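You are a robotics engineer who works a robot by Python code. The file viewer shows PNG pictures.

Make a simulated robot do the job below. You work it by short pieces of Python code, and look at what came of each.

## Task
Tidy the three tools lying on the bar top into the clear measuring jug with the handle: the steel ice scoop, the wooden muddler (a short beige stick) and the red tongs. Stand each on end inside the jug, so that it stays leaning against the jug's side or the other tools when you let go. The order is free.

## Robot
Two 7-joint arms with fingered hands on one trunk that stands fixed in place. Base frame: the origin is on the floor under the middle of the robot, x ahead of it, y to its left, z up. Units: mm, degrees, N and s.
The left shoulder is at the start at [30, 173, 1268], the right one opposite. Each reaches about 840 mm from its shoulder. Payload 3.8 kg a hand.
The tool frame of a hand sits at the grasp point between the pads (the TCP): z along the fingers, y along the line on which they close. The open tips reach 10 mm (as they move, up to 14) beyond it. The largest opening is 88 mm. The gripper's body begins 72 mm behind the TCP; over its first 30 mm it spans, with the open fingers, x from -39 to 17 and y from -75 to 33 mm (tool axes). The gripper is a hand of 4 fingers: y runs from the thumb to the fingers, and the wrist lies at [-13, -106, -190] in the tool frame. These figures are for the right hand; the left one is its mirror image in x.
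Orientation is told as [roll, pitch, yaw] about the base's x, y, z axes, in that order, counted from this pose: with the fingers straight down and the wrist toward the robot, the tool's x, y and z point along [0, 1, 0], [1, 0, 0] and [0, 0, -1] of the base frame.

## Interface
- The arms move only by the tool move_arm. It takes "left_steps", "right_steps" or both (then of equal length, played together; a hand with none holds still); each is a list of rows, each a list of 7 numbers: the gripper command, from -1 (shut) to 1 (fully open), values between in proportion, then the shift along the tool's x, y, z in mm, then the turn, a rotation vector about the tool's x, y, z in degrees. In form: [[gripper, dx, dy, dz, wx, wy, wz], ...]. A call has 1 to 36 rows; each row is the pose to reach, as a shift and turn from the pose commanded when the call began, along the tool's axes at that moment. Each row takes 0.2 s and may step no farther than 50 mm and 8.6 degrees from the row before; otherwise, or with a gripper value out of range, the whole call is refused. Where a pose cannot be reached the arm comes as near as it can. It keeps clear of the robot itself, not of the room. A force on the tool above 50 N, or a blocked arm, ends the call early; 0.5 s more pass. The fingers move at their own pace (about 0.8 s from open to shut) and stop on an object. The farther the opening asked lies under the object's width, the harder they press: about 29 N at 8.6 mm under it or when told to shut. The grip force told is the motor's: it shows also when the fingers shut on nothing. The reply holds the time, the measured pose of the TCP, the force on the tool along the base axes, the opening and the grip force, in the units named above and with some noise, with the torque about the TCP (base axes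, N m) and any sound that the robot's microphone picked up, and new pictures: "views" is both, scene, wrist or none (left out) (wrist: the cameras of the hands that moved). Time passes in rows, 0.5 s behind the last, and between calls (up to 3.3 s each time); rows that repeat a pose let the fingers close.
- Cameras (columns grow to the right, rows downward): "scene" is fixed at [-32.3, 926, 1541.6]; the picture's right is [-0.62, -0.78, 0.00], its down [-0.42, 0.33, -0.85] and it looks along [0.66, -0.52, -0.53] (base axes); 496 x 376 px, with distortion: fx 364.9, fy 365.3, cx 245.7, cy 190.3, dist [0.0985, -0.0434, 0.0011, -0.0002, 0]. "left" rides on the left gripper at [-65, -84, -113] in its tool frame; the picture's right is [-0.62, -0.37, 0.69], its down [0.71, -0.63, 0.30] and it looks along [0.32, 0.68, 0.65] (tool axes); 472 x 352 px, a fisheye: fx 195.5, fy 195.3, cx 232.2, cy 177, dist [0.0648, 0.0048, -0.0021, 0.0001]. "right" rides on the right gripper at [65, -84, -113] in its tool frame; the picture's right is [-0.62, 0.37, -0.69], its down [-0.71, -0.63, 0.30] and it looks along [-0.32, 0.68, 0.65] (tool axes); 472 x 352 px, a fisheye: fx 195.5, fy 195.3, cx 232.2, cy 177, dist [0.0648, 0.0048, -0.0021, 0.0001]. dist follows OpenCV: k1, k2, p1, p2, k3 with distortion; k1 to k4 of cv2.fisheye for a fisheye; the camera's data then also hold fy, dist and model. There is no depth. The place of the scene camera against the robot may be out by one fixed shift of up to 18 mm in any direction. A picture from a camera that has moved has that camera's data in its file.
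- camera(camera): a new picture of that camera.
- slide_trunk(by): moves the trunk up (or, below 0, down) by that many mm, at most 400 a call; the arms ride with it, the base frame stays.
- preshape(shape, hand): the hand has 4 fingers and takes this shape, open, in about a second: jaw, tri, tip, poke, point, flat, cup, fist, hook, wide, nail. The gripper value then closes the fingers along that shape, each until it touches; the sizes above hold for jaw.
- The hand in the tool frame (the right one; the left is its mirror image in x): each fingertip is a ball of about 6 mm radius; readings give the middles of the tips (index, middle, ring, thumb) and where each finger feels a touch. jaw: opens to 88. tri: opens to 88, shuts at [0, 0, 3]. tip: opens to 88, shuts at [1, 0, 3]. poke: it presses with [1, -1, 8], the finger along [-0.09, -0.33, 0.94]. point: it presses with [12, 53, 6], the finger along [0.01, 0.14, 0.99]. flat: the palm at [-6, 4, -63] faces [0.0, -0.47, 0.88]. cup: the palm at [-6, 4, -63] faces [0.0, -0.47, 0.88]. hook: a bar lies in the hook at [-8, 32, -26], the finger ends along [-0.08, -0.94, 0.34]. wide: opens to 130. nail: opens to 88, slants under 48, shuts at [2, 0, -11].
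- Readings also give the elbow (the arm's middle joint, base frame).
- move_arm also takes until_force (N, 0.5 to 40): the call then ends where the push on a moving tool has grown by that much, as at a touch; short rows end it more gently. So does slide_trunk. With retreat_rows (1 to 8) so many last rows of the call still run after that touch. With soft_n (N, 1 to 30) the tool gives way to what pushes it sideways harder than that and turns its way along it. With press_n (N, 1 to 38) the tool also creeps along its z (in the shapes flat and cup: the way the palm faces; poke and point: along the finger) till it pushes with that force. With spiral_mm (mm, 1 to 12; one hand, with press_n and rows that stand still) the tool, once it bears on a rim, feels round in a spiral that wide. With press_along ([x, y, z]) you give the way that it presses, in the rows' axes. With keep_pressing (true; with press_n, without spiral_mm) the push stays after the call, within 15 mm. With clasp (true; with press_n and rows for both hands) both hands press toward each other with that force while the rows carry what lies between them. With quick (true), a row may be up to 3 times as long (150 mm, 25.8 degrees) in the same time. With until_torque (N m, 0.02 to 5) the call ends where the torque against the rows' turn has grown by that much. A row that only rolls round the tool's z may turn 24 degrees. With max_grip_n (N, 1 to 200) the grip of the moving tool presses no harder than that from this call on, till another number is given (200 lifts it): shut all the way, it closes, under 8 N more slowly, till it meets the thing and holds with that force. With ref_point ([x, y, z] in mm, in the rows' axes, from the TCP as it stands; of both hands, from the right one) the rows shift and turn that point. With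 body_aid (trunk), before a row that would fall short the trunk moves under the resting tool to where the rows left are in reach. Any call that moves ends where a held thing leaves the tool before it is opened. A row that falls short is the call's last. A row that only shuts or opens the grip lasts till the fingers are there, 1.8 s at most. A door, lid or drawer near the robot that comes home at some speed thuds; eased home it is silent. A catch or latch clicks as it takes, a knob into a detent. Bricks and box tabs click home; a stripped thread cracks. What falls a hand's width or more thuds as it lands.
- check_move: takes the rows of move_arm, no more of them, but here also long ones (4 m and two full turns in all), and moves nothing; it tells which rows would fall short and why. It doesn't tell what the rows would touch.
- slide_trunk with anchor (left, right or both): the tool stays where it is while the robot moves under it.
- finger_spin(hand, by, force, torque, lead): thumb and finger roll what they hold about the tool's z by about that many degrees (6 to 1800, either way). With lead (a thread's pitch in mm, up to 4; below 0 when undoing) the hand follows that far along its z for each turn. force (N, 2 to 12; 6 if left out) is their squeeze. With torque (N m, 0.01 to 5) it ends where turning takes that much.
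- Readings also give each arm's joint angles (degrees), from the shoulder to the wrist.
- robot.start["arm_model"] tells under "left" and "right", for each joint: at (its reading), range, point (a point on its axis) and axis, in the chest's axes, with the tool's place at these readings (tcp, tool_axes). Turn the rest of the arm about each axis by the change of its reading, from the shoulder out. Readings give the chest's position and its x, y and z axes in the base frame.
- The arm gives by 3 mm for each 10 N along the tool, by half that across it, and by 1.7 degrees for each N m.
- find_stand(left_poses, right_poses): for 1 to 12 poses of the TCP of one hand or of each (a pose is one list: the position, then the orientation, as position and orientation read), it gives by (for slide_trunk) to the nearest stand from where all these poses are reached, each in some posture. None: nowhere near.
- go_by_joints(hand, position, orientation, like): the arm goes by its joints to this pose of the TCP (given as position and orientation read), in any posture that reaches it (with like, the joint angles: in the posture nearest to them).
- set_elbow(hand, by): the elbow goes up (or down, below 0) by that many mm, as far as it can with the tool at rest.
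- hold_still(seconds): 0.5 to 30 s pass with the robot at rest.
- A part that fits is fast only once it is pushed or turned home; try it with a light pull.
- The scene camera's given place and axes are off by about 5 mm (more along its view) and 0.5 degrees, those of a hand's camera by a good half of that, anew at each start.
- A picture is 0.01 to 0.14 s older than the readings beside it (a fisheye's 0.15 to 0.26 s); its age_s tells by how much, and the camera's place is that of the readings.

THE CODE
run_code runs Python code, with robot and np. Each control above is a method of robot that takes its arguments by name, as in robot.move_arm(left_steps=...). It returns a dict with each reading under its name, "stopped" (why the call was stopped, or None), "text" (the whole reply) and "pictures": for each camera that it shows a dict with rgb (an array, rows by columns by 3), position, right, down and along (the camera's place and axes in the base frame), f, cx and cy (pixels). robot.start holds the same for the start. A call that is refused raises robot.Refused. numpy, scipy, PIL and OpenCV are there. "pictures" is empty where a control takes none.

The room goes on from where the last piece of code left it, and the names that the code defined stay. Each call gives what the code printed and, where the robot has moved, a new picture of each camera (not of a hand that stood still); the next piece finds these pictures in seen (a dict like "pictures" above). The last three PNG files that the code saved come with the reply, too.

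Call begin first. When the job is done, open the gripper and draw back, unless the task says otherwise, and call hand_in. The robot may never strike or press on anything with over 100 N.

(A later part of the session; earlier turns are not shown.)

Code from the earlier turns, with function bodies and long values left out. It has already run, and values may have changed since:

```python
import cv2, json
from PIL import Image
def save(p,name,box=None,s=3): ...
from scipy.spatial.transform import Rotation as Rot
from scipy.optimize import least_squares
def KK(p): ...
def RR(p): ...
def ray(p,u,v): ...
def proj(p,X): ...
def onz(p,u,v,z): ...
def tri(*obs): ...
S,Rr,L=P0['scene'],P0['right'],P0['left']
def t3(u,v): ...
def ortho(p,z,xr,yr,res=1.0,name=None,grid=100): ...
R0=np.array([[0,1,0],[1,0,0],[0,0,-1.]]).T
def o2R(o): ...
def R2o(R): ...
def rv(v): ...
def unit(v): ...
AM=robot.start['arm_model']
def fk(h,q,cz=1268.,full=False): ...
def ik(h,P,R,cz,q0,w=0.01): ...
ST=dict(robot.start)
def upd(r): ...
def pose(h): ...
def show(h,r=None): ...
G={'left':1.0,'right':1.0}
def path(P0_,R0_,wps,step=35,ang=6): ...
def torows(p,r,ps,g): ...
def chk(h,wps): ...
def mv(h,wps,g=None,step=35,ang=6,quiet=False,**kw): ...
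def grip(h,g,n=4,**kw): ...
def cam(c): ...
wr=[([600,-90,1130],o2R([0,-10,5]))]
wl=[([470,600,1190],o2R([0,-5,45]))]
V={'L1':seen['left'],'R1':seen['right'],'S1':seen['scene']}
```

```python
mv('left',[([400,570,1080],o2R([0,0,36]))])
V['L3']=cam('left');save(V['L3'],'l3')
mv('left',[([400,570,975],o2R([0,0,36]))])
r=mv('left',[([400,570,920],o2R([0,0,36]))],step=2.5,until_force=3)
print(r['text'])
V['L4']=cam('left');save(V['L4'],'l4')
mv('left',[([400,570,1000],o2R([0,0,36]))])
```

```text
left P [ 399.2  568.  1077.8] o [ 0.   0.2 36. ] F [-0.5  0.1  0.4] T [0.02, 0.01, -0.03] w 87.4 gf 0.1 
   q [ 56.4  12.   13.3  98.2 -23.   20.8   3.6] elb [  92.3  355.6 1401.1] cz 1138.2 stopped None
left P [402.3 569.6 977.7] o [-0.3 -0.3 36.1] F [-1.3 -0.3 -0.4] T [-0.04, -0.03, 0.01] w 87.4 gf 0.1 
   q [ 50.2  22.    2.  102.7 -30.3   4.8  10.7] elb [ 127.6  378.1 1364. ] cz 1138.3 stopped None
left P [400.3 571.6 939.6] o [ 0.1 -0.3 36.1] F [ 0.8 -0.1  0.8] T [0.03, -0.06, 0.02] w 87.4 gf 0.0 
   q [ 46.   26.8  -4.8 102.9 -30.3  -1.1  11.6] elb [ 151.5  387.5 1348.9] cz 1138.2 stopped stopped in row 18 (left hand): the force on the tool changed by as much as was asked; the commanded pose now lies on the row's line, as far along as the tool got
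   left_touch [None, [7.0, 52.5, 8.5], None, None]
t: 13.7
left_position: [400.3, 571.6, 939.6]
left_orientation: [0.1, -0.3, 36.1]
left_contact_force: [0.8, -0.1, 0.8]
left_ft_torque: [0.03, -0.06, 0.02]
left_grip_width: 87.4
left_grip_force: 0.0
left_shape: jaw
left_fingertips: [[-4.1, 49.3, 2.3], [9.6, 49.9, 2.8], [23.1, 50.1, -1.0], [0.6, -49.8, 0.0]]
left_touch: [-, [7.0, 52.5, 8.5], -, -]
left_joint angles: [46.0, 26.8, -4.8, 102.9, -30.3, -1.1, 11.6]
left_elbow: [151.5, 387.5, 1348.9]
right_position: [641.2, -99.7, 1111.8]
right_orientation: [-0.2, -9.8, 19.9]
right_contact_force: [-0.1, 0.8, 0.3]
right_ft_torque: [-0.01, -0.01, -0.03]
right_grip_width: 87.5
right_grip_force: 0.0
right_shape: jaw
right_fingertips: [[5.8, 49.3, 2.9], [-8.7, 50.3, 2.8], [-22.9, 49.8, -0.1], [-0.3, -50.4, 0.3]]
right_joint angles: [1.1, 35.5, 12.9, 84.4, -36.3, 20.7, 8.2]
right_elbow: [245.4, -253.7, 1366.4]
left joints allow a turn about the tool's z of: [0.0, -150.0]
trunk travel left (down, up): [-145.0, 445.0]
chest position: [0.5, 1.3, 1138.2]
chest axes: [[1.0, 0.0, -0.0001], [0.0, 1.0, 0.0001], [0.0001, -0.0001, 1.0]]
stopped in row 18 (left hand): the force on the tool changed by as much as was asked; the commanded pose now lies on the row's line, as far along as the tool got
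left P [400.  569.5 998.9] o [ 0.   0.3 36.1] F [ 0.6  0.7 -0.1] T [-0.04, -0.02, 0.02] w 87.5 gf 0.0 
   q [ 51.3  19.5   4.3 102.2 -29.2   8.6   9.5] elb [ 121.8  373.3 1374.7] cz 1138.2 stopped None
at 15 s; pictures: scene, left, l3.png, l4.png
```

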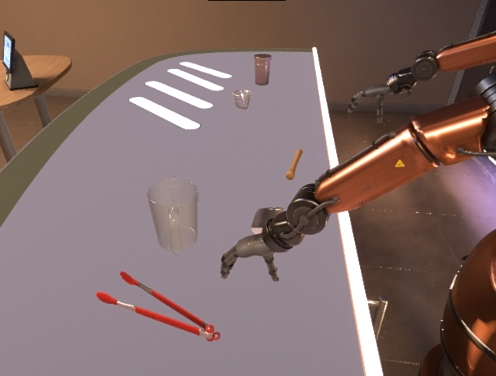

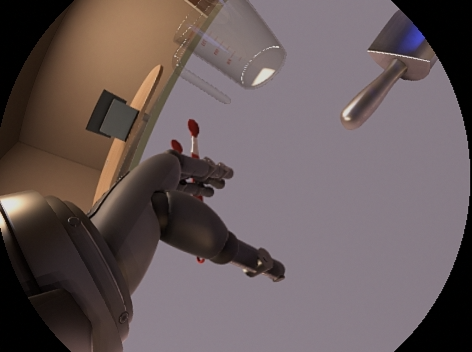

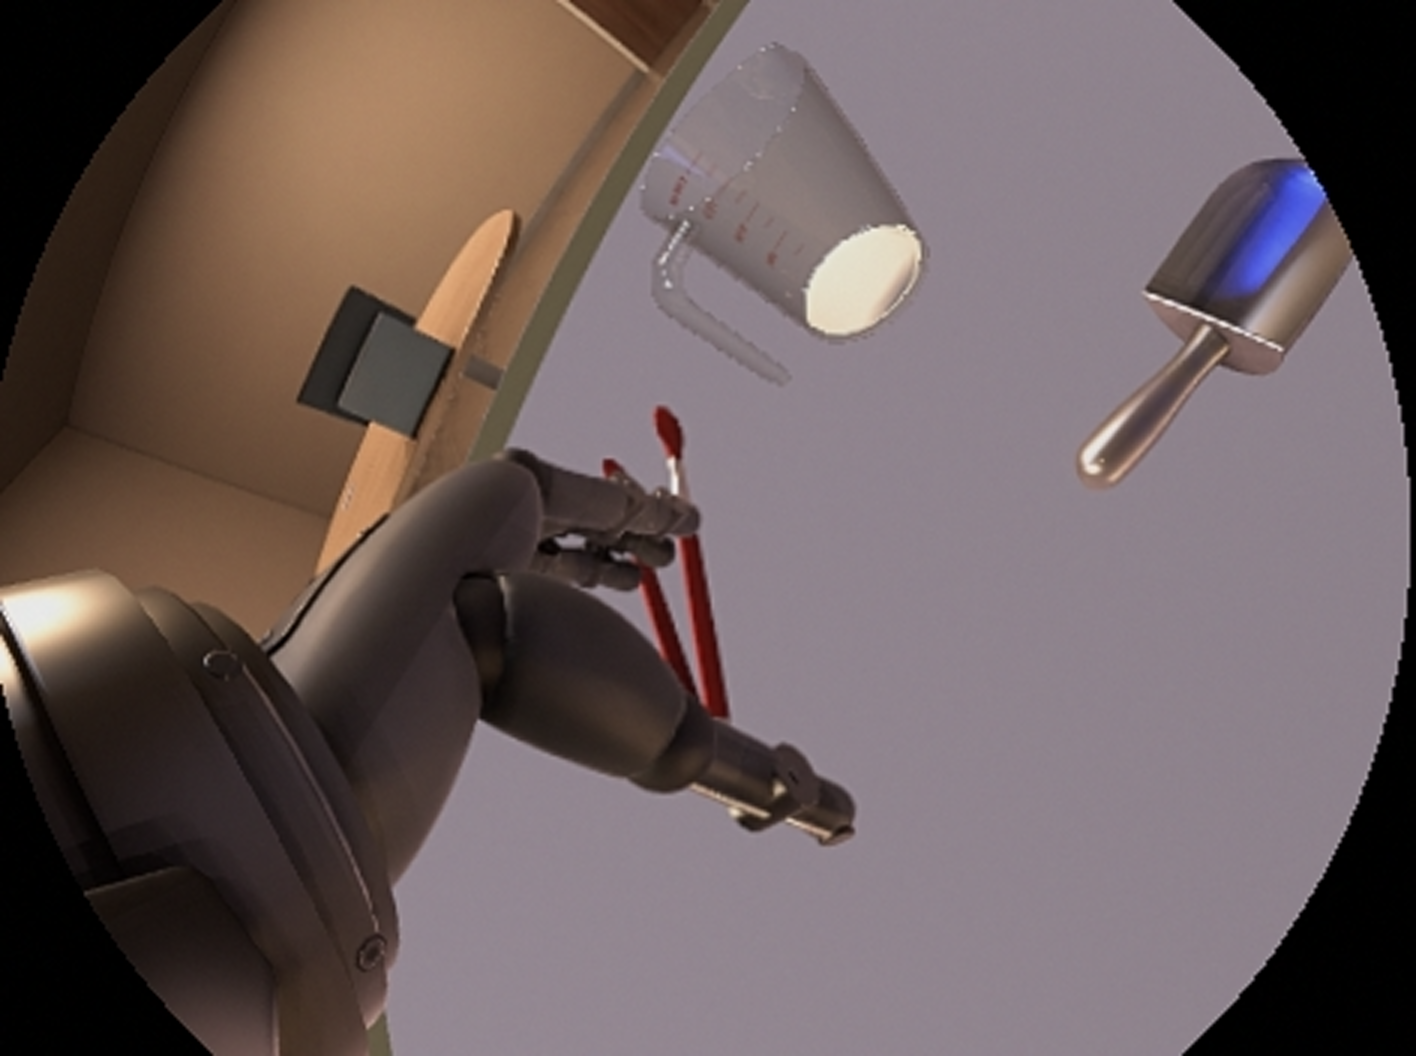

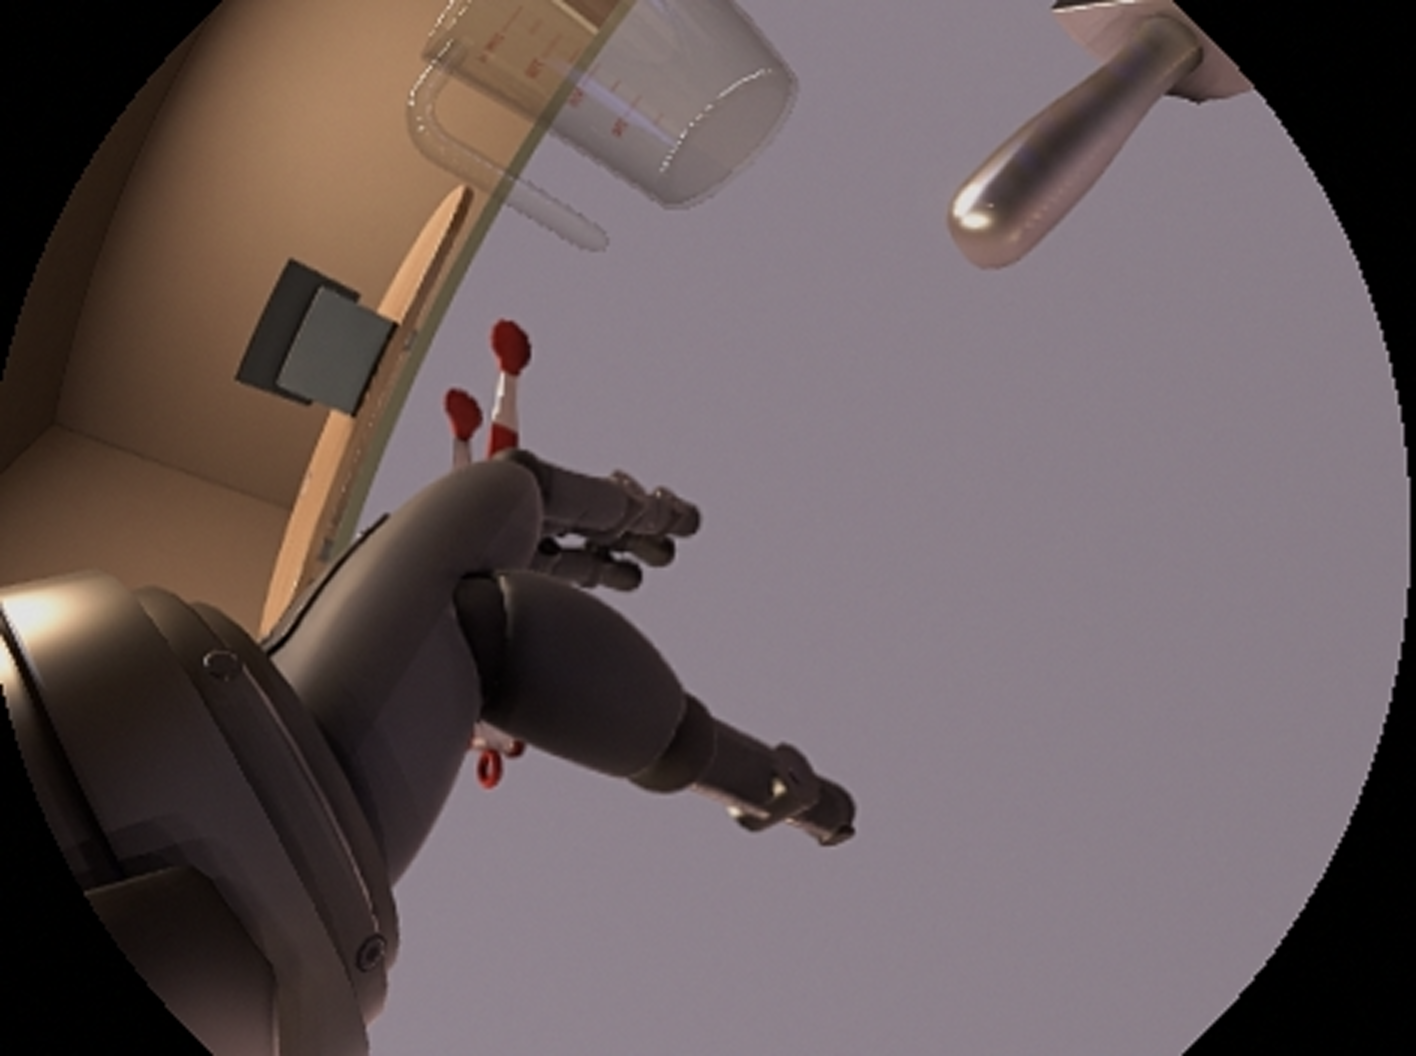

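```python
V['L5']=seen['left']
ZT=930.5
def fitcirc(obs,x0,zfix=None):
    def f(x):
        z=x[3] if zfix is None else zfix
        return [np.linalg.norm(onz(p,*t3(u,v),z)[:2]-x[:2])-x[2] for p,pts in obs for u,v in pts]
    s=least_squares(f,x0);return s.x,s.fun
rimL2=[(1023,285),(1035,235),(1070,198),(1271,250),(1262,300),(1225,340),(1180,360),(1120,367),(1070,355),(1035,325)]
rimL3=[(642,200),(665,220),(700,205),(745,170),(785,120),(650,155)]
rimS=[(441,583),(470,608),(520,613),(570,603),(596,575),(580,545),(455,555)]
print(fitcirc([(V['L2'],rimL2),(V['L3'],rimL3)],[667,602,55,1085]))
print(fitcirc([(V['L2'],rimL2),(V['L3'],rimL3),(S,rimS)],[667,602,55,1085]))
print(fitcirc([(V['L2'],[(1115,440),(1145,477),(1190,490),(1240,468),(1266,420)]),(V['L3'],[(808,325),(840,344),(890,320),(922,280),(928,250)])],[667,602,45,930],ZT+1))
print('spout',tri((V['L2'],*t3(1212,160)),(V['L3'],*t3(775,43))))
print('handle tip',tri((V['L2'],*t3(1086,514)),(V['L3'],*t3(788,380)),(V['L4'],*t3(606,245))))
print('tong tipR',tri((V['L2'],*t3(933,449)),(V['L3'],*t3(661,407)),(V['L4'],*t3(506,322))))
print('tong tipL',tri((V['L2'],*t3(858,472)),(V['L3'],*t3(608,460)),(V['L4'],*t3(456,390))))
print('ring',tri((V['L2'],*t3(891,839)),(V['L4'],*t3(489,769)),(S,*t3(649,1008))),tri((V['L2'],*t3(891,839)),(V['L4'],*t3(489,769))))
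print('scoop corner far',tri((V['L3'],*t3(1145,292)),(V['L4'],*t3(1054,8)),(L,*t3(829,540)),(Rr,*t3(107,354))))
print('scoop corner near',tri((V['L3'],*t3(1284,350)),(V['L5'],423,63),(L,*t3(882,543)),(Rr,*t3(77,420))))
print('scoop end ball',tri((V['L3'],*t3(1103,463)),(V['L4'],*t3(992,222)),(V['L2'],*t3(1322,772))))
print('scoop neck',tri((V['L3'],*t3(1211,338)),(V['L4'],*t3(1176,40)),(L,*t3(857,548))))
print('mud head',tri((V['R2'],*t3(291,278)),(Rr,*t3(424,501)),(L,*t3(927,293))))
print('mud tail',tri((V['R2'],*t3(548,482)),(Rr,*t3(601,546)),(L,*t3(947,172))))
ortho(V['L2'],942,(330,650),(650,870),0.33,'o_t',grid=50);
ortho(V['L3'],955,(450,650),(300,520),0.33,'o_sc',grid=50);
ortho(V['R2'],943,(670,860),(-40,190),0.33,'o_m',grid=50);
```

```text
(array([ 671.2,  598.1,   62.5, 1069.1]), array([-2.2,  0.2,  0.6, -2.8, -0.3,  0.8,  0.4,  0. , -0.4, -1.5, -3.9,  0.8,  2.1,  2.6, -0.9,  4.5]))
(array([ 668.7,  598.4,   61.8, 1069.3]), array([-2.3,  1.4,  2.7, -1.7, -0.2,  0. , -0.9, -1.5, -1.9, -2.5, -4.2, -0.5,  0.7,  1.6, -1.1,  5.6, -1.1, -0.1,  1.6,  6.5,  2.2, -2.6, -1.8]))
(array([662.3, 594.1,  48.6, 930. ]), array([ 0.2, -2. , -1.4, -2.7, -0.2, -0.9,  3.8,  1.2,  0.8,  1.2]))
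spout (array([ 743.1,  563.2, 1061.9]), array([2.9, 2.9]))
handle tip (array([580.1, 637. , 958.7]), array([0.9, 1.7, 0.9]))
tong tipR (array([617.2, 764.6, 948.4]), array([0.8, 1.7, 1.1]))
tong tipL (array([591.8, 826.1, 948.3]), array([1.1, 2.1, 1.2]))
ring (array([354.2, 693.2, 937.4]), array([1.4, 2.4, 2.1])) (array([355.9, 690. , 941.3]), array([0.2, 0.2]))
scoop corner far (array([554.6, 442.1, 957.2]), array([3.8, 1.6, 3.3, 2.2]))
scoop corner near (array([500.8, 402.1, 968. ]), array([4.2, 3.2, 1.5, 1.2]))
scoop end ball (array([480.3, 481.2, 954. ]), array([2.1, 1.2, 1. ]))
scoop neck (array([521.8, 422.6, 954.7]), array([2.1, 3.7, 5.7]))
mud head (array([697.9, 162.7, 947.2]), array([1.5, 1.4, 2.3]))
mud tail (array([821.7,  -7.2, 942.1]), array([2.7, 1.1, 2.8]))
at 15 s; pictures: o_t.png, o_sc.png, o_m.png
```

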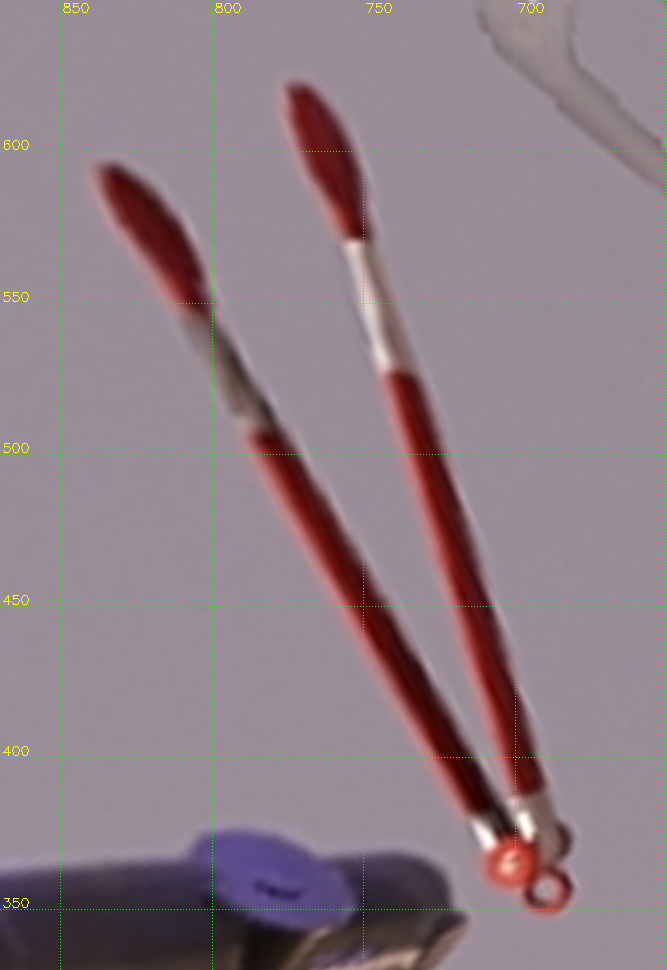

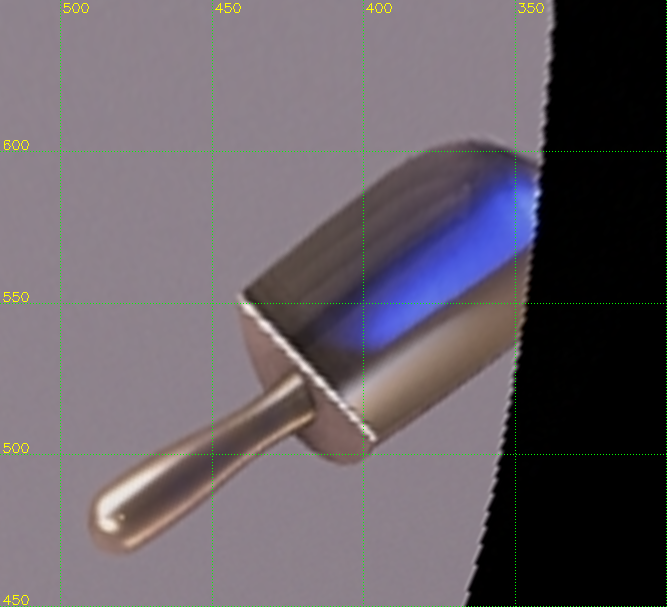

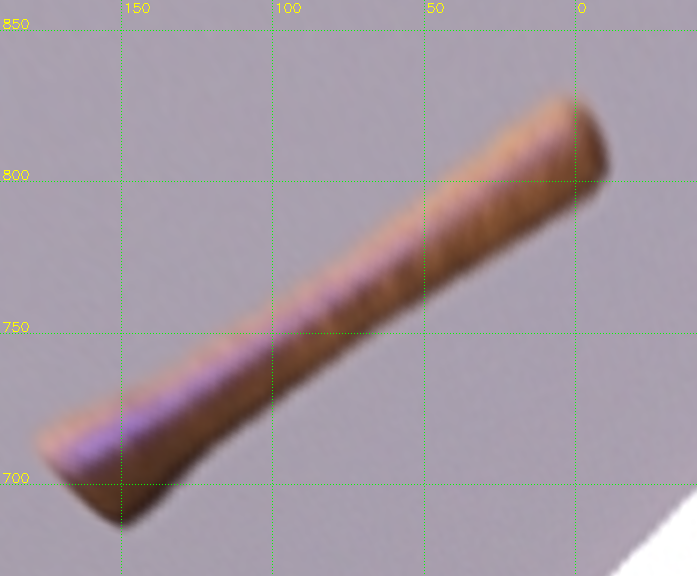

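```python
UP=np.array([0,0,1.])
def hd(t): return np.array([np.cos(np.radians(t)),np.sin(np.radians(t)),0])
def Rgrasp(adir,psi,phi=0):
    a=hd(adir);p=np.radians(psi);z=-UP*np.cos(p)+a*np.sin(p);x=-a*np.cos(p)-UP*np.sin(p);R=np.array([x,np.cross(z,x),z]).T
    return Rot.from_rotvec(a*np.radians(phi)).as_matrix()@R
def Rins(th,beta):
    e=hd(th);b=np.radians(beta);z=e*np.cos(b)-UP*np.sin(b);x=UP*np.cos(b)+e*np.sin(b);return np.array([x,np.cross(z,x),z]).T
JC=np.array([667.,598,ZT])
def simpath(h,wps,cz,q=None,start=None):
    q=np.array(ST[h+'_joint angles']) if q is None else q
    p,r=pose(h) if start is None else start
    for P,R in wps:
        worst=0
        for pp,rr in path(p,r,[(P,R)],50,12):
            q,e=ik(h,pp,rr,cz,q);worst=max(worst,e)
        p,r=np.array(P,float),R
        pts=fk(h,q,cz,True)[2]
        print(np.array(P),R2o(R),'q',q,'err',round(worst,1),'elb',pts[3],'wr',pts[5],round(np.linalg.norm(pts[5]-pts[1])))
    return q
Rg=Rgrasp(-54.5,10)
wp=[([494,463,1020],Rg),([494,463,952],Rg),([494,463,1180],Rg),([520,480,1260],Rins(70,10)),(JC+hd(70)*10+[0,0,350],Rins(70,10)),(JC+hd(70)*45+[0,0,180],Rins(70,27))]
for cz in (1138,1200):
    simpath('left',wp,cz);print()
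print(chk('left',[(np.array(a,float),b) for a,b in wp]))
```

```text
[ 494  463 1020] [-10.    0.   35.5] q [ 29.   21.4  -4.7 102.1 -28.8   9.2  26.1] err 0.0 elb [ 159.8  342.7 1382.4] wr [ 381.4  438.5 1204.8] 445
[494 463 952] [-10.    0.   35.5] q [ 26.3  29.6 -11.8 103.4 -28.6  -1.3  27.2] err 0.0 elb [ 196.3  348.5 1354.6] wr [ 381.4  438.5 1136.8] 440
[ 494  463 1180] [-10.    0.   35.5] q [ 27.5  10.1   1.7  88.1 -20.   35.5  17.8] err 0.0 elb [ 111.5  318.7 1416.4] wr [ 381.4  438.5 1364.8] 495
[ 520  480 1260] [ 80.   0. -20.] q [  16.     4.7   -1.3  112.3 -150.3   33.7   53.1] err 0.0 elb [  88.8  299.2 1431.3] wr [ 357.3  342.6 1305.4] 405
[ 670.4  607.4 1280.5] [ 80.   0. -20.] q [ 24.4  38.3   0.6  49.4 -95.5   9.4  -6.1] err 0.0 elb [ 237.3  340.6 1323. ] wr [ 507.6  470.  1325.9] 593
[ 682.4  640.3 1110.5] [ 63.   0. -20.] q [ 40.3  57.1  29.6  35.9 -68.9  15.8 -45.2] err 0.0 elb [ 260.3  386.6 1219.3] wr [ 526.9  523.  1207.9] 612

[ 494  463 1020] [-10.    0.   35.5] q [ 26.6  28.8 -11.1 103.4 -19.6  -0.4  18. ] err 0.0 elb [ 192.8  348.2 1419.4] wr [ 381.4  438.5 1204.8] 440
[494 463 952] [-10.    0.   35.5] q [ 28.5  38.  -12.2 102.2 -19.2  -8.9  17.8] err 0.0 elb [ 224.6  360.3 1379.9] wr [ 381.4  438.5 1136.8] 445
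[ 494  463 1180] [-10.    0.   35.5] q [ 22.8  13.2  -7.1  95.4 -17.8  24.4  16.3] err 0.0 elb [ 127.3  321.2 1472. ] wr [ 381.4  438.5 1364.8] 470
[ 520  480 1260] [ 80.   0. -20.] q [  19.9   10.3   -0.7  117.4 -161.    42.4   64.4] err 0.0 elb [ 116.8  309.9 1481.3] wr [ 357.3  342.6 1305.4] 383
[ 670.4  607.4 1280.5] [ 80.   0. -20.] q [  23.3   39.8   -5.8   58.2 -151.3   12.    54.5] err 0.0 elb [ 242.8  340.3 1379. ] wr [ 507.7  470.  1325.9] 576
[ 682.4  640.3 1110.5] [ 63.   0. -20.] q [  30.5   59.3   -8.4   39.3 -145.9   -2.6   62.4] err 0.0 elb [ 281.5  364.2 1273.8] wr [ 527.   522.9 1208. ] 608

every row is in reach
left fingertips at the last pose, as now bent (base frame): [[729.0, 622.0, 1105.0], [732.0, 628.0, 1117.0], [734.0, 632.0, 1131.0], [636.0, 657.0, 1110.0]]
at 15 s; pictures: scene
```

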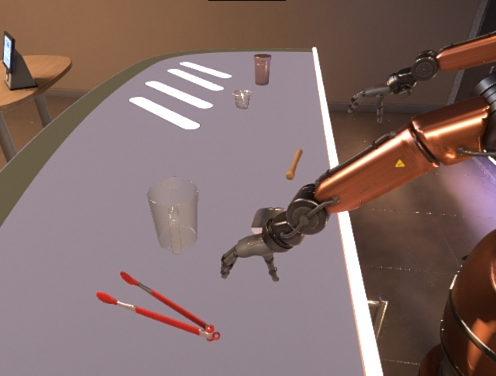

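```python
CMD={h:pose(h) for h in ('left','right')}
def mv(h,wps,g=None,step=35,ang=6,quiet=False,sync=False,**kw):
    if g is not None: G[h]=g
    if sync: CMD[h]=pose(h)
    p,r=CMD[h];ps=path(p,r,wps,step,ang)
    while ps:
        p,r=CMD[h];ch,ps=ps[:34],ps[34:]
        res=upd(robot.move_arm(**{h+'_steps':torows(p,r,ch,G[h])},**kw))
        if res['stopped']: CMD[h]=pose(h);break
        CMD[h]=ch[-1]
    if not quiet: show(h,res)
    return res
def chk(h,wps):
    p,r=CMD[h];return robot.check_move(**{h+'_steps':torows(p,r,[(np.array(a,float),b) for a,b in wps],G[h])})['text']
def over(p,name,pts=(),lines=(),box=None,s=3):
    im=cv2.resize(np.asarray(p['rgb']).astype(np.uint8),None,fx=s,fy=s,interpolation=cv2.INTER_CUBIC)
    for X in pts:
        u=(proj(p,X)[0]+.5)*s-.5;cv2.circle(im,(int(u[0]),int(u[1])),3,(0,255,0),-1)
    for Ln in lines:
        for u in (proj(p,Ln)+.5)*s-.5: cv2.circle(im,(int(u[0]),int(u[1])),1,(0,255,255),-1)
    if box: im=im[box[1]*s:box[3]*s,box[0]*s:box[2]*s]
    Image.fromarray(im).save(name+'.png')
def seg(a,b,n=30): return np.linspace(np.array(a,float),np.array(b,float),n)
def circ(c,r,z,n=48): return np.array([[c[0],c[1],z]+r*hd(t) for t in np.linspace(0,360,n,endpoint=False)])
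mv('left',[([440,530,1040],Rg),([493,463,1010],Rg)],g=0.25)
V['L6']=cam('left')
over(V['L6'],'a',[[480.3,481.2,954],[521.8,422.6,954.7]],[seg([480.3,481.2,954],[605,305,955])])
```

```text
left P [ 494.3  462.5 1010. ] o [-10.1  -0.2  35.3] F [0.1 0.  0.1] T [0.07, 0.03, 0.0] w 54.3 gf 0.1 
   q [ 28.7  22.2  -5.6 103.  -29.9   7.3  27. ] elb [ 167.7  345.8 1379. ] cz 1138.2 stopped None
at 16 s; pictures: scene, left, a.png
```

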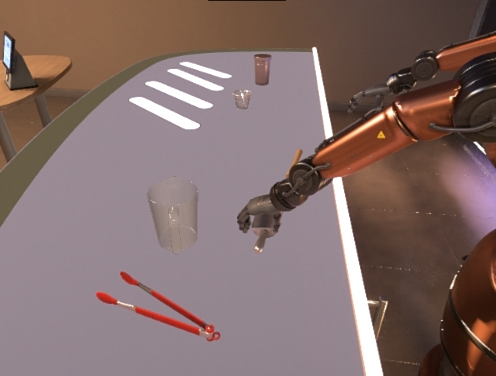

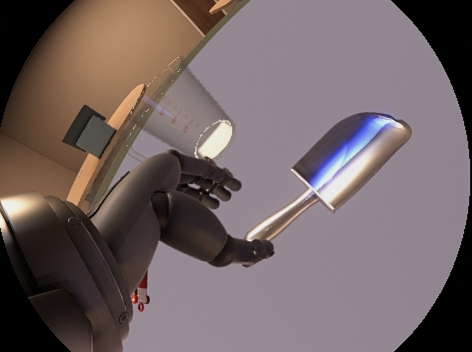

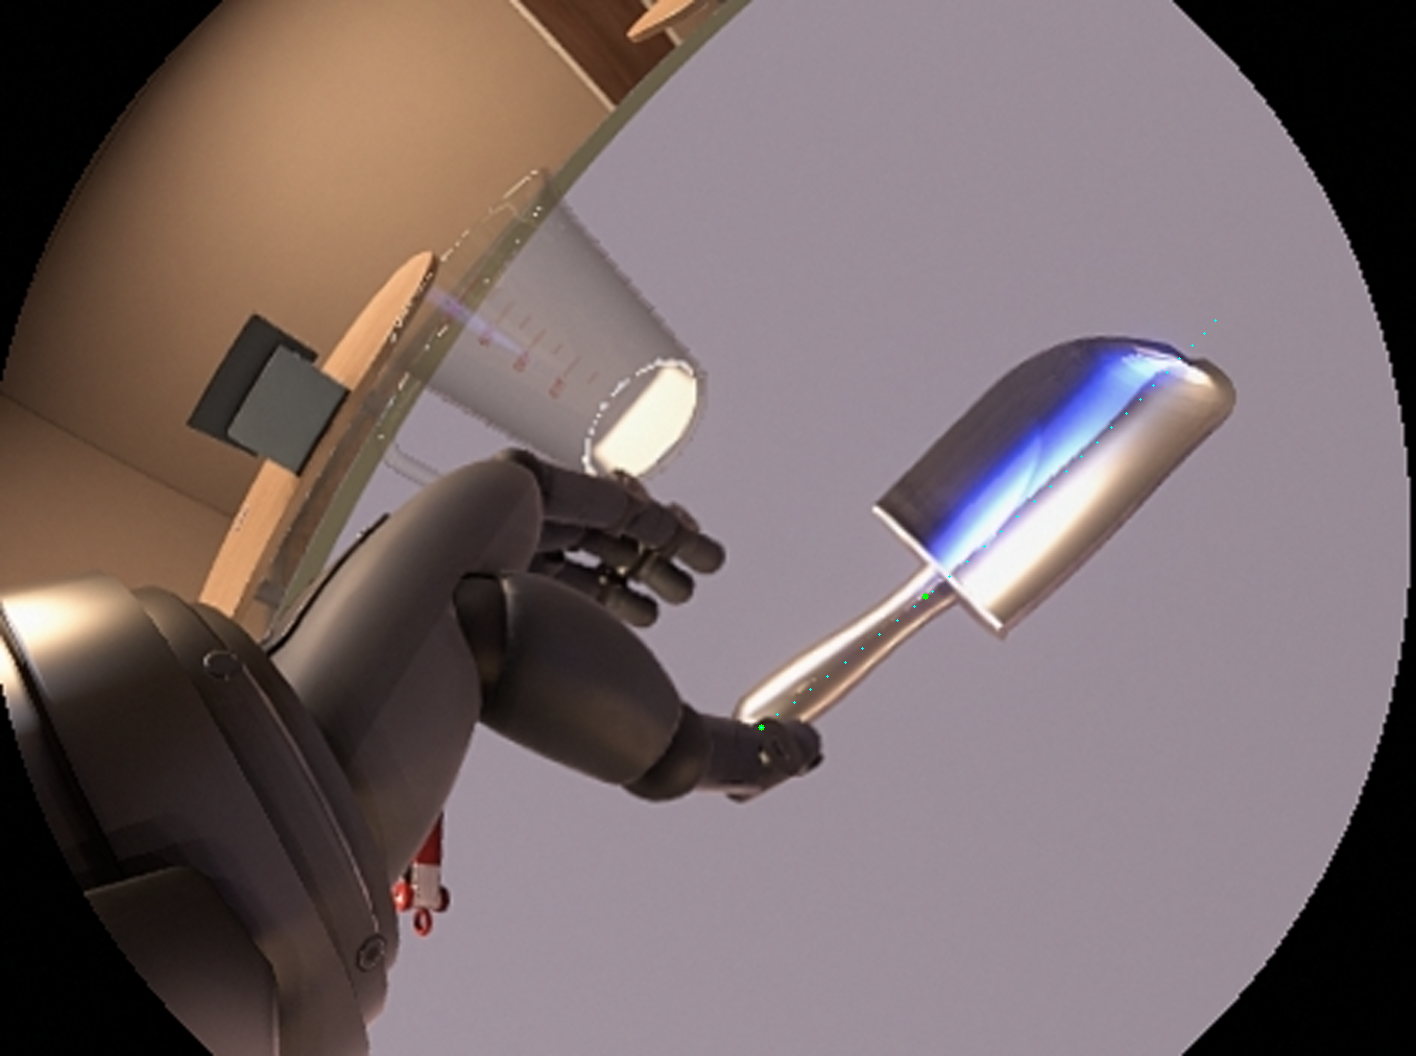

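```python
print(ST['left_fingertips'])
print('corner far',tri((V['L3'],*t3(1145,292)),(V['L4'],*t3(1054,8)),(V['L6'],*t3(876,508))))
print('corner near',tri((V['L3'],*t3(1284,350)),(V['L6'],*t3(1003,632))))
print('neck',tri((V['L3'],*t3(1213,335)),(V['L4'],*t3(1176,40)),(V['L6'],*t3(945,580))))
print('ball',tri((V['L3'],*t3(1103,463)),(V['L4'],*t3(992,222)),(V['L5'],351,117)))
for z in (950,955): print(onz(V['L6'],*t3(800,692),z),onz(V['L6'],*t3(930,590),z),onz(V['L6'],*t3(1195,360),z-20))
mv('left',[([496,459,975],Rg)])
V['L7']=cam('left')
over(V['L7'],'a',[[480.3,481.2,954],[521.8,422.6,954.7]],[seg([480.3,481.2,954],[605,305,955])])
```

```text
[[-5.0, 33.6, 2.4], [9.5, 33.4, 3.5], [22.0, 33.8, -0.3], [-0.2, -32.7, 4.2]]
corner far (array([556.9, 440.2, 953.3]), array([2.8, 1.1, 2. ]))
corner near (array([504.4, 397.3, 958.1]), array([1.6, 1.6]))
neck (array([528.7, 418. , 945.6]), array([2. , 0.8, 1.5]))
ball (array([477.3, 480.6, 959.1]), array([1.4, 1.4, 1.9]))
[493.4 469.1 950. ] [525.6 422.3 950. ] [609.7 310.2 930. ]
[492.2 466.6 955. ] [523.6 421.1 955. ] [605.8 311.9 935. ]
left P [495.  458.4 974.9] o [-10.1  -0.1  35.3] F [ 0.1 -0.6  0. ] T [0.0, 0.0, -0.02] w 55.8 gf 0.0 
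   q [ 25.6  26.5 -10.7 103.9 -30.1   1.6  28.5] elb [ 184.6  344.1 1364.9] cz 1138.2 stopped None
at 17 s; pictures: scene, left, a.png
```

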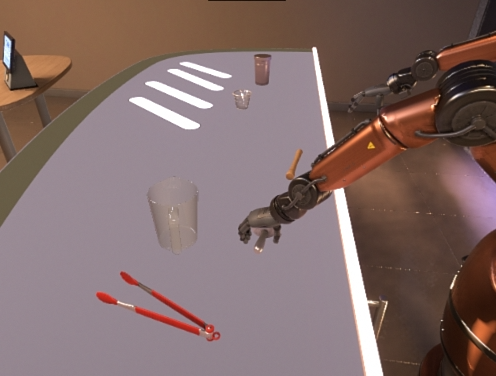

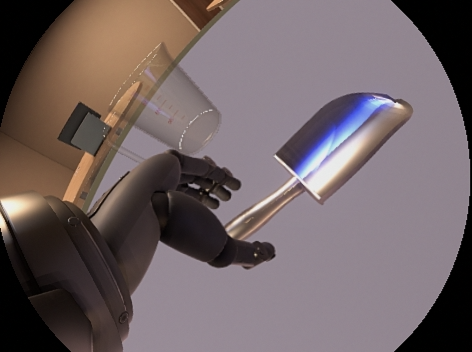

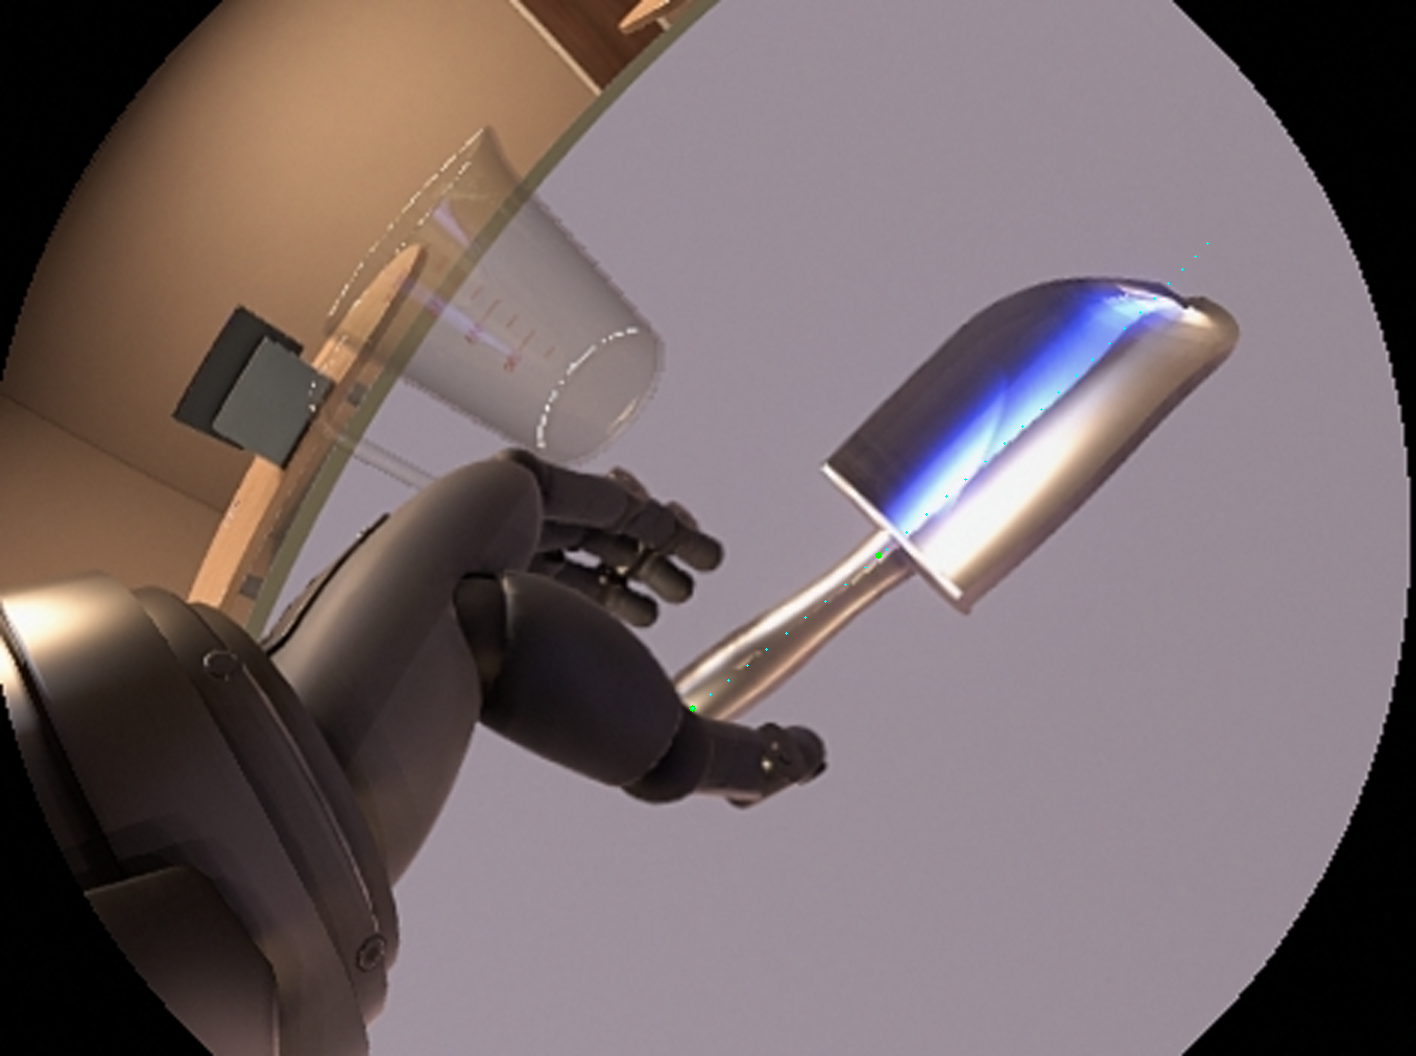

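```python
Rg=Rgrasp(-54.5,4)
print(robot.hold_still(seconds=1)['left_contact_force'])
r=mv('left',[([497.5,460,951],Rg)],step=4,until_force=4)
V['L8']=cam('left');save(V['L8'],'a')
if not r['stopped']:
    grip('left',-0.4,2)
    r=grip('left',-1,4,max_grip_n=25);print(ST['left_fingertips'])
    V['L9']=cam('left');save(V['L9'],'b')
```

```text
[0.2, -0.1, 0.1]
left P [496.6 459.8 951.8] o [-4.  -0.1 35.2] F [-0.1  0.2 -1.2] T [0.0, -0.01, 0.0] w 55.8 gf 0.0 
   q [ 11.3  32.1 -27.5 103.4 -28.6  -1.2  30.5] elb [ 220.8  312.7 1360.4] cz 1138.2 stopped None
left P [496.6 459.9 951.8] o [-4.  -0.1 35.2] F [ 0.3 -0.2 -0.8] T [-0.01, -0.01, 0.0] w 26.0 gf 0.0 
   q [ 11.3  32.1 -27.5 103.4 -28.6  -1.2  30.5] elb [ 220.8  312.7 1360.4] cz 1138.2 stopped None
left P [496.6 459.9 951.5] o [-4.  -0.1 35.2] F [ 0.1 -0.3 -0.2] T [0.0, 0.04, -0.03] w 5.8 gf 25.1 
   q [ 11.3  32.1 -27.6 103.4 -28.6  -1.2  30.5] elb [ 220.8  312.7 1360.4] cz 1138.2 stopped None
   left_touch [[-6.0, 16.1, -23.3], None, [23.8, 21.0, -35.2], [-0.9, -3.1, -22.2]]
[[-4.4, 6.3, 0.9], [9.5, 3.9, 0.5], [21.8, 5.3, -0.9], [-0.9, 3.9, -2.6]]
at 23 s; pictures: scene, left, a.png, b.png
```

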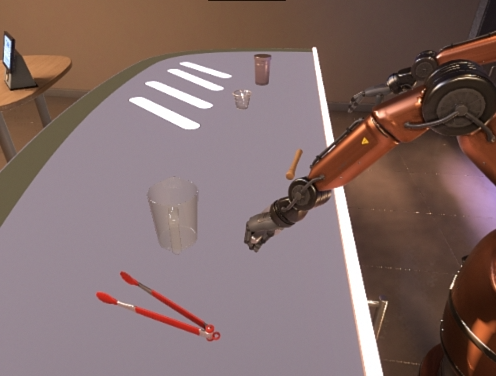

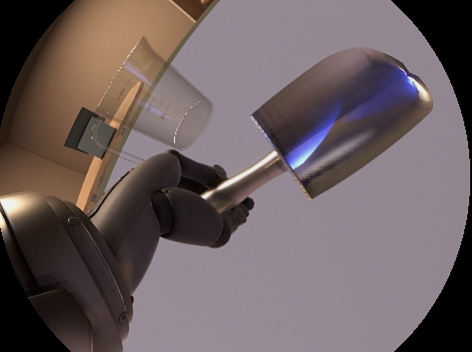

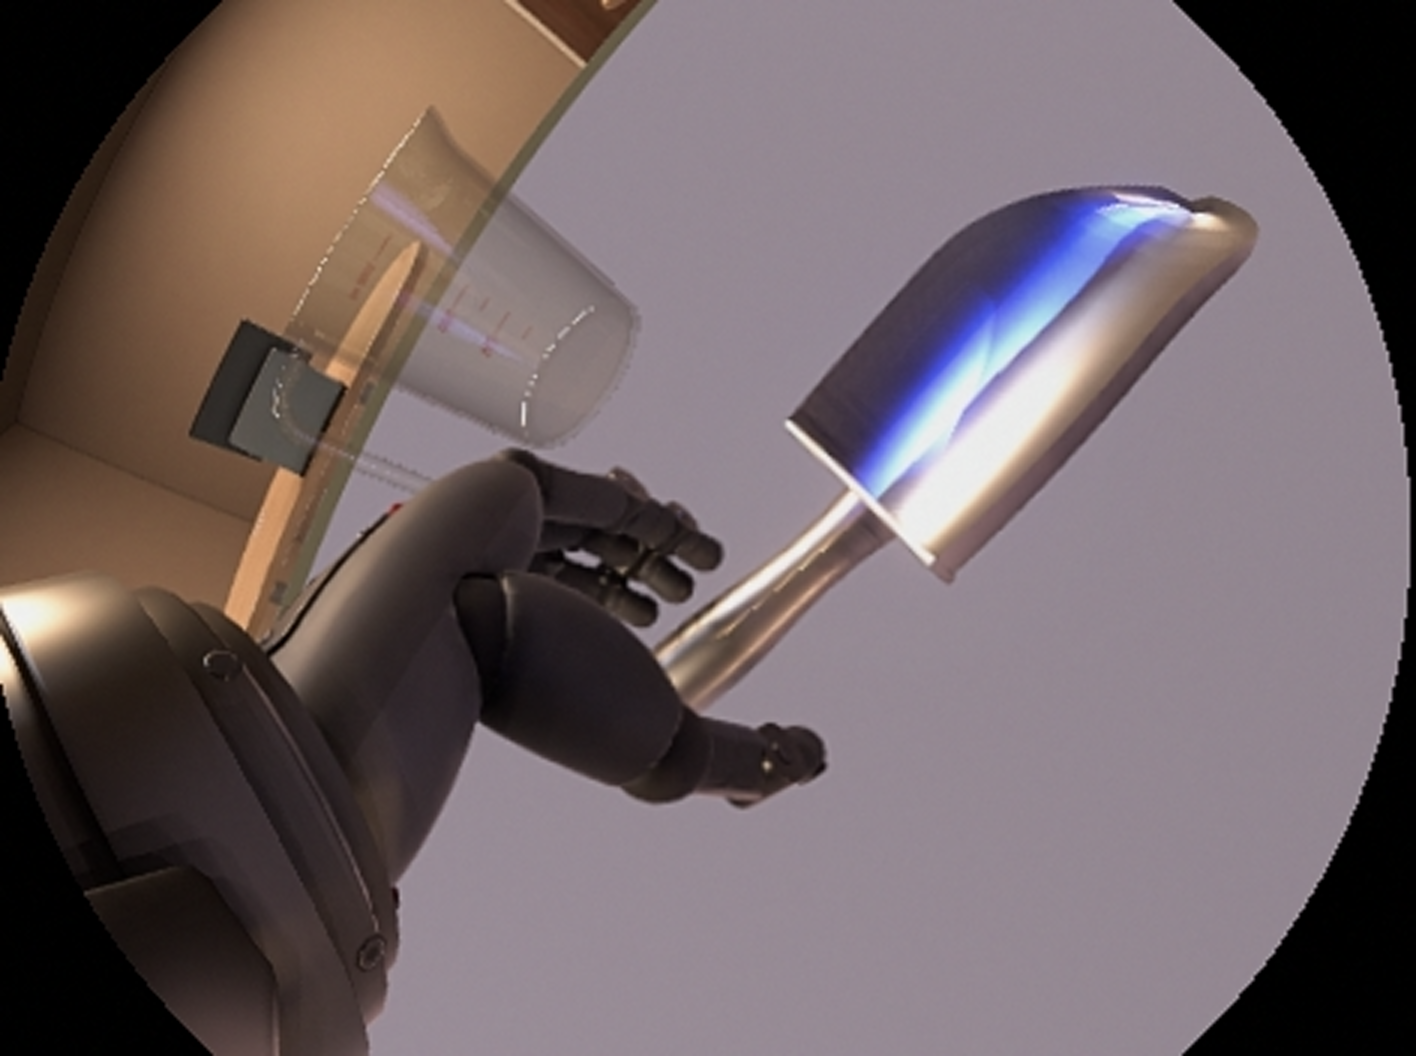

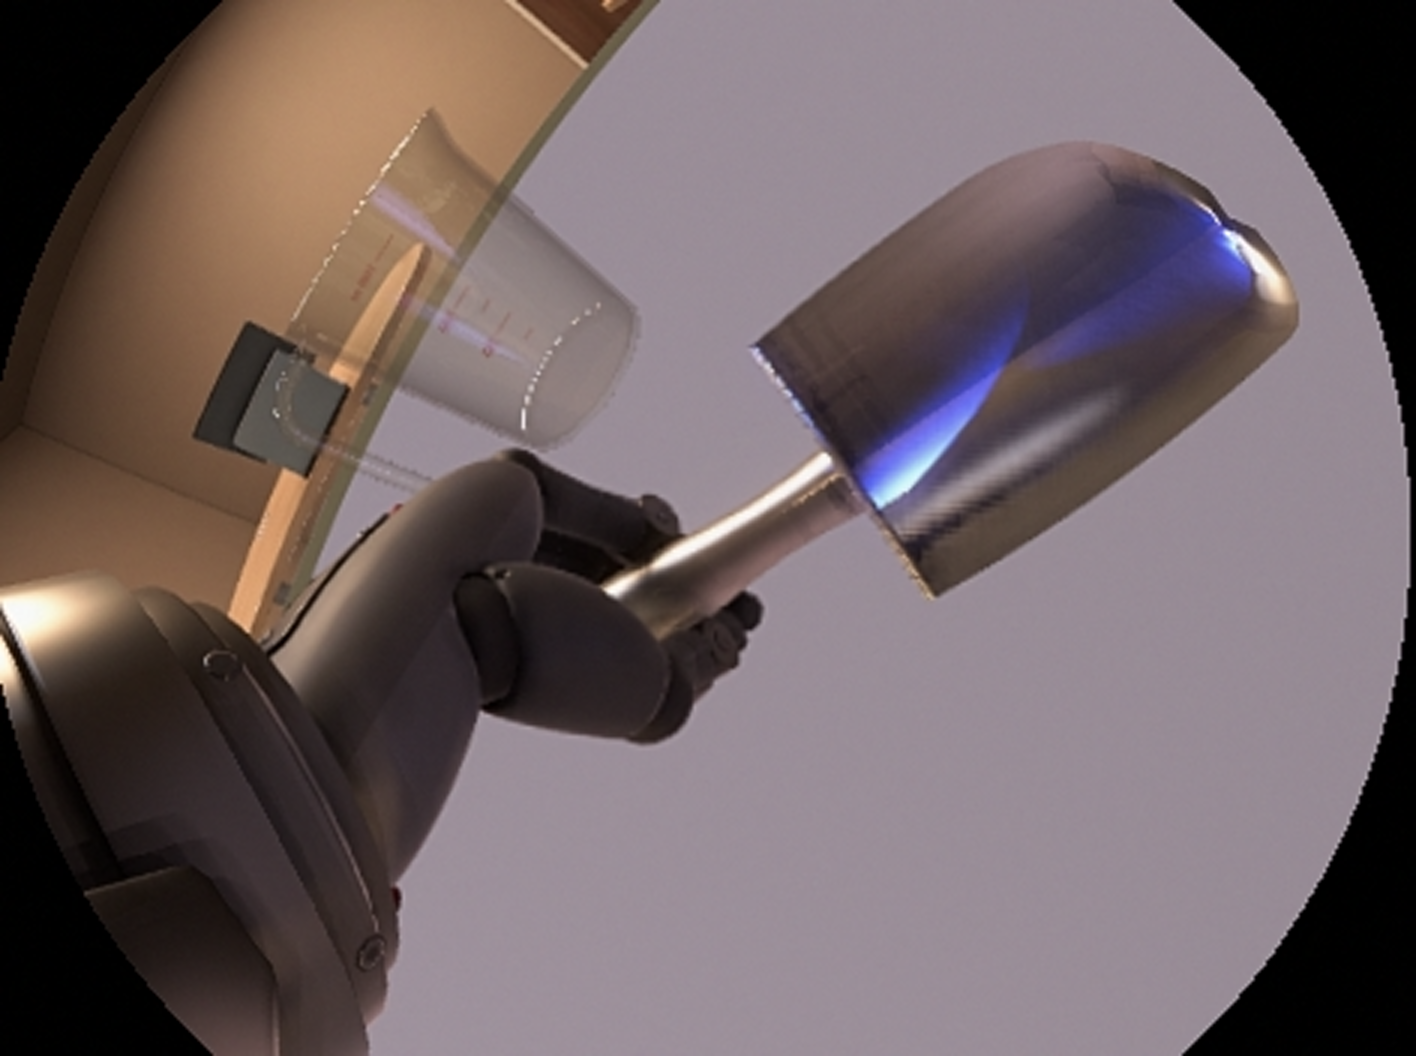

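```python
r=mv('left',[([497.5,460,1000],Rg)],step=8)
r=upd(robot.hold_still(seconds=2));show('left',r)
V['L10']=cam('left');save(V['L10'],'b')
V['S10']=cam('scene');save(V['S10'],'a',(190,150,340,280),7)
```

```text
left P [498.7 458.1 999.8] o [-4.  -0.1 35.2] F [ 0.  -0.7 -1.5] T [-0.01, 0.0, -0.02] w 1.5 gf 24.6 
   q [ 10.5  25.8 -25.2 102.7 -28.8   6.2  29. ] elb [ 193.1  310.5 1382. ] cz 1138.2 stopped None
   left_touch [[-6.8, 13.4, -22.0], None, None, [-1.8, -4.3, -22.7]]
left P [498.7 458.2 999.7] o [-4.  -0.1 35.2] F [ 0.   0.3 -0.9] T [0.01, 0.03, -0.03] w 1.4 gf 24.7 
   q [ 10.5  25.8 -25.2 102.7 -28.8   6.2  29. ] elb [ 193.1  310.5 1382. ] cz 1138.2 stopped None
   left_touch [[-7.1, 12.3, -22.4], None, None, [-1.9, -4.4, -24.1]]
at 27 s; pictures: scene, left, b.png, a.png
```

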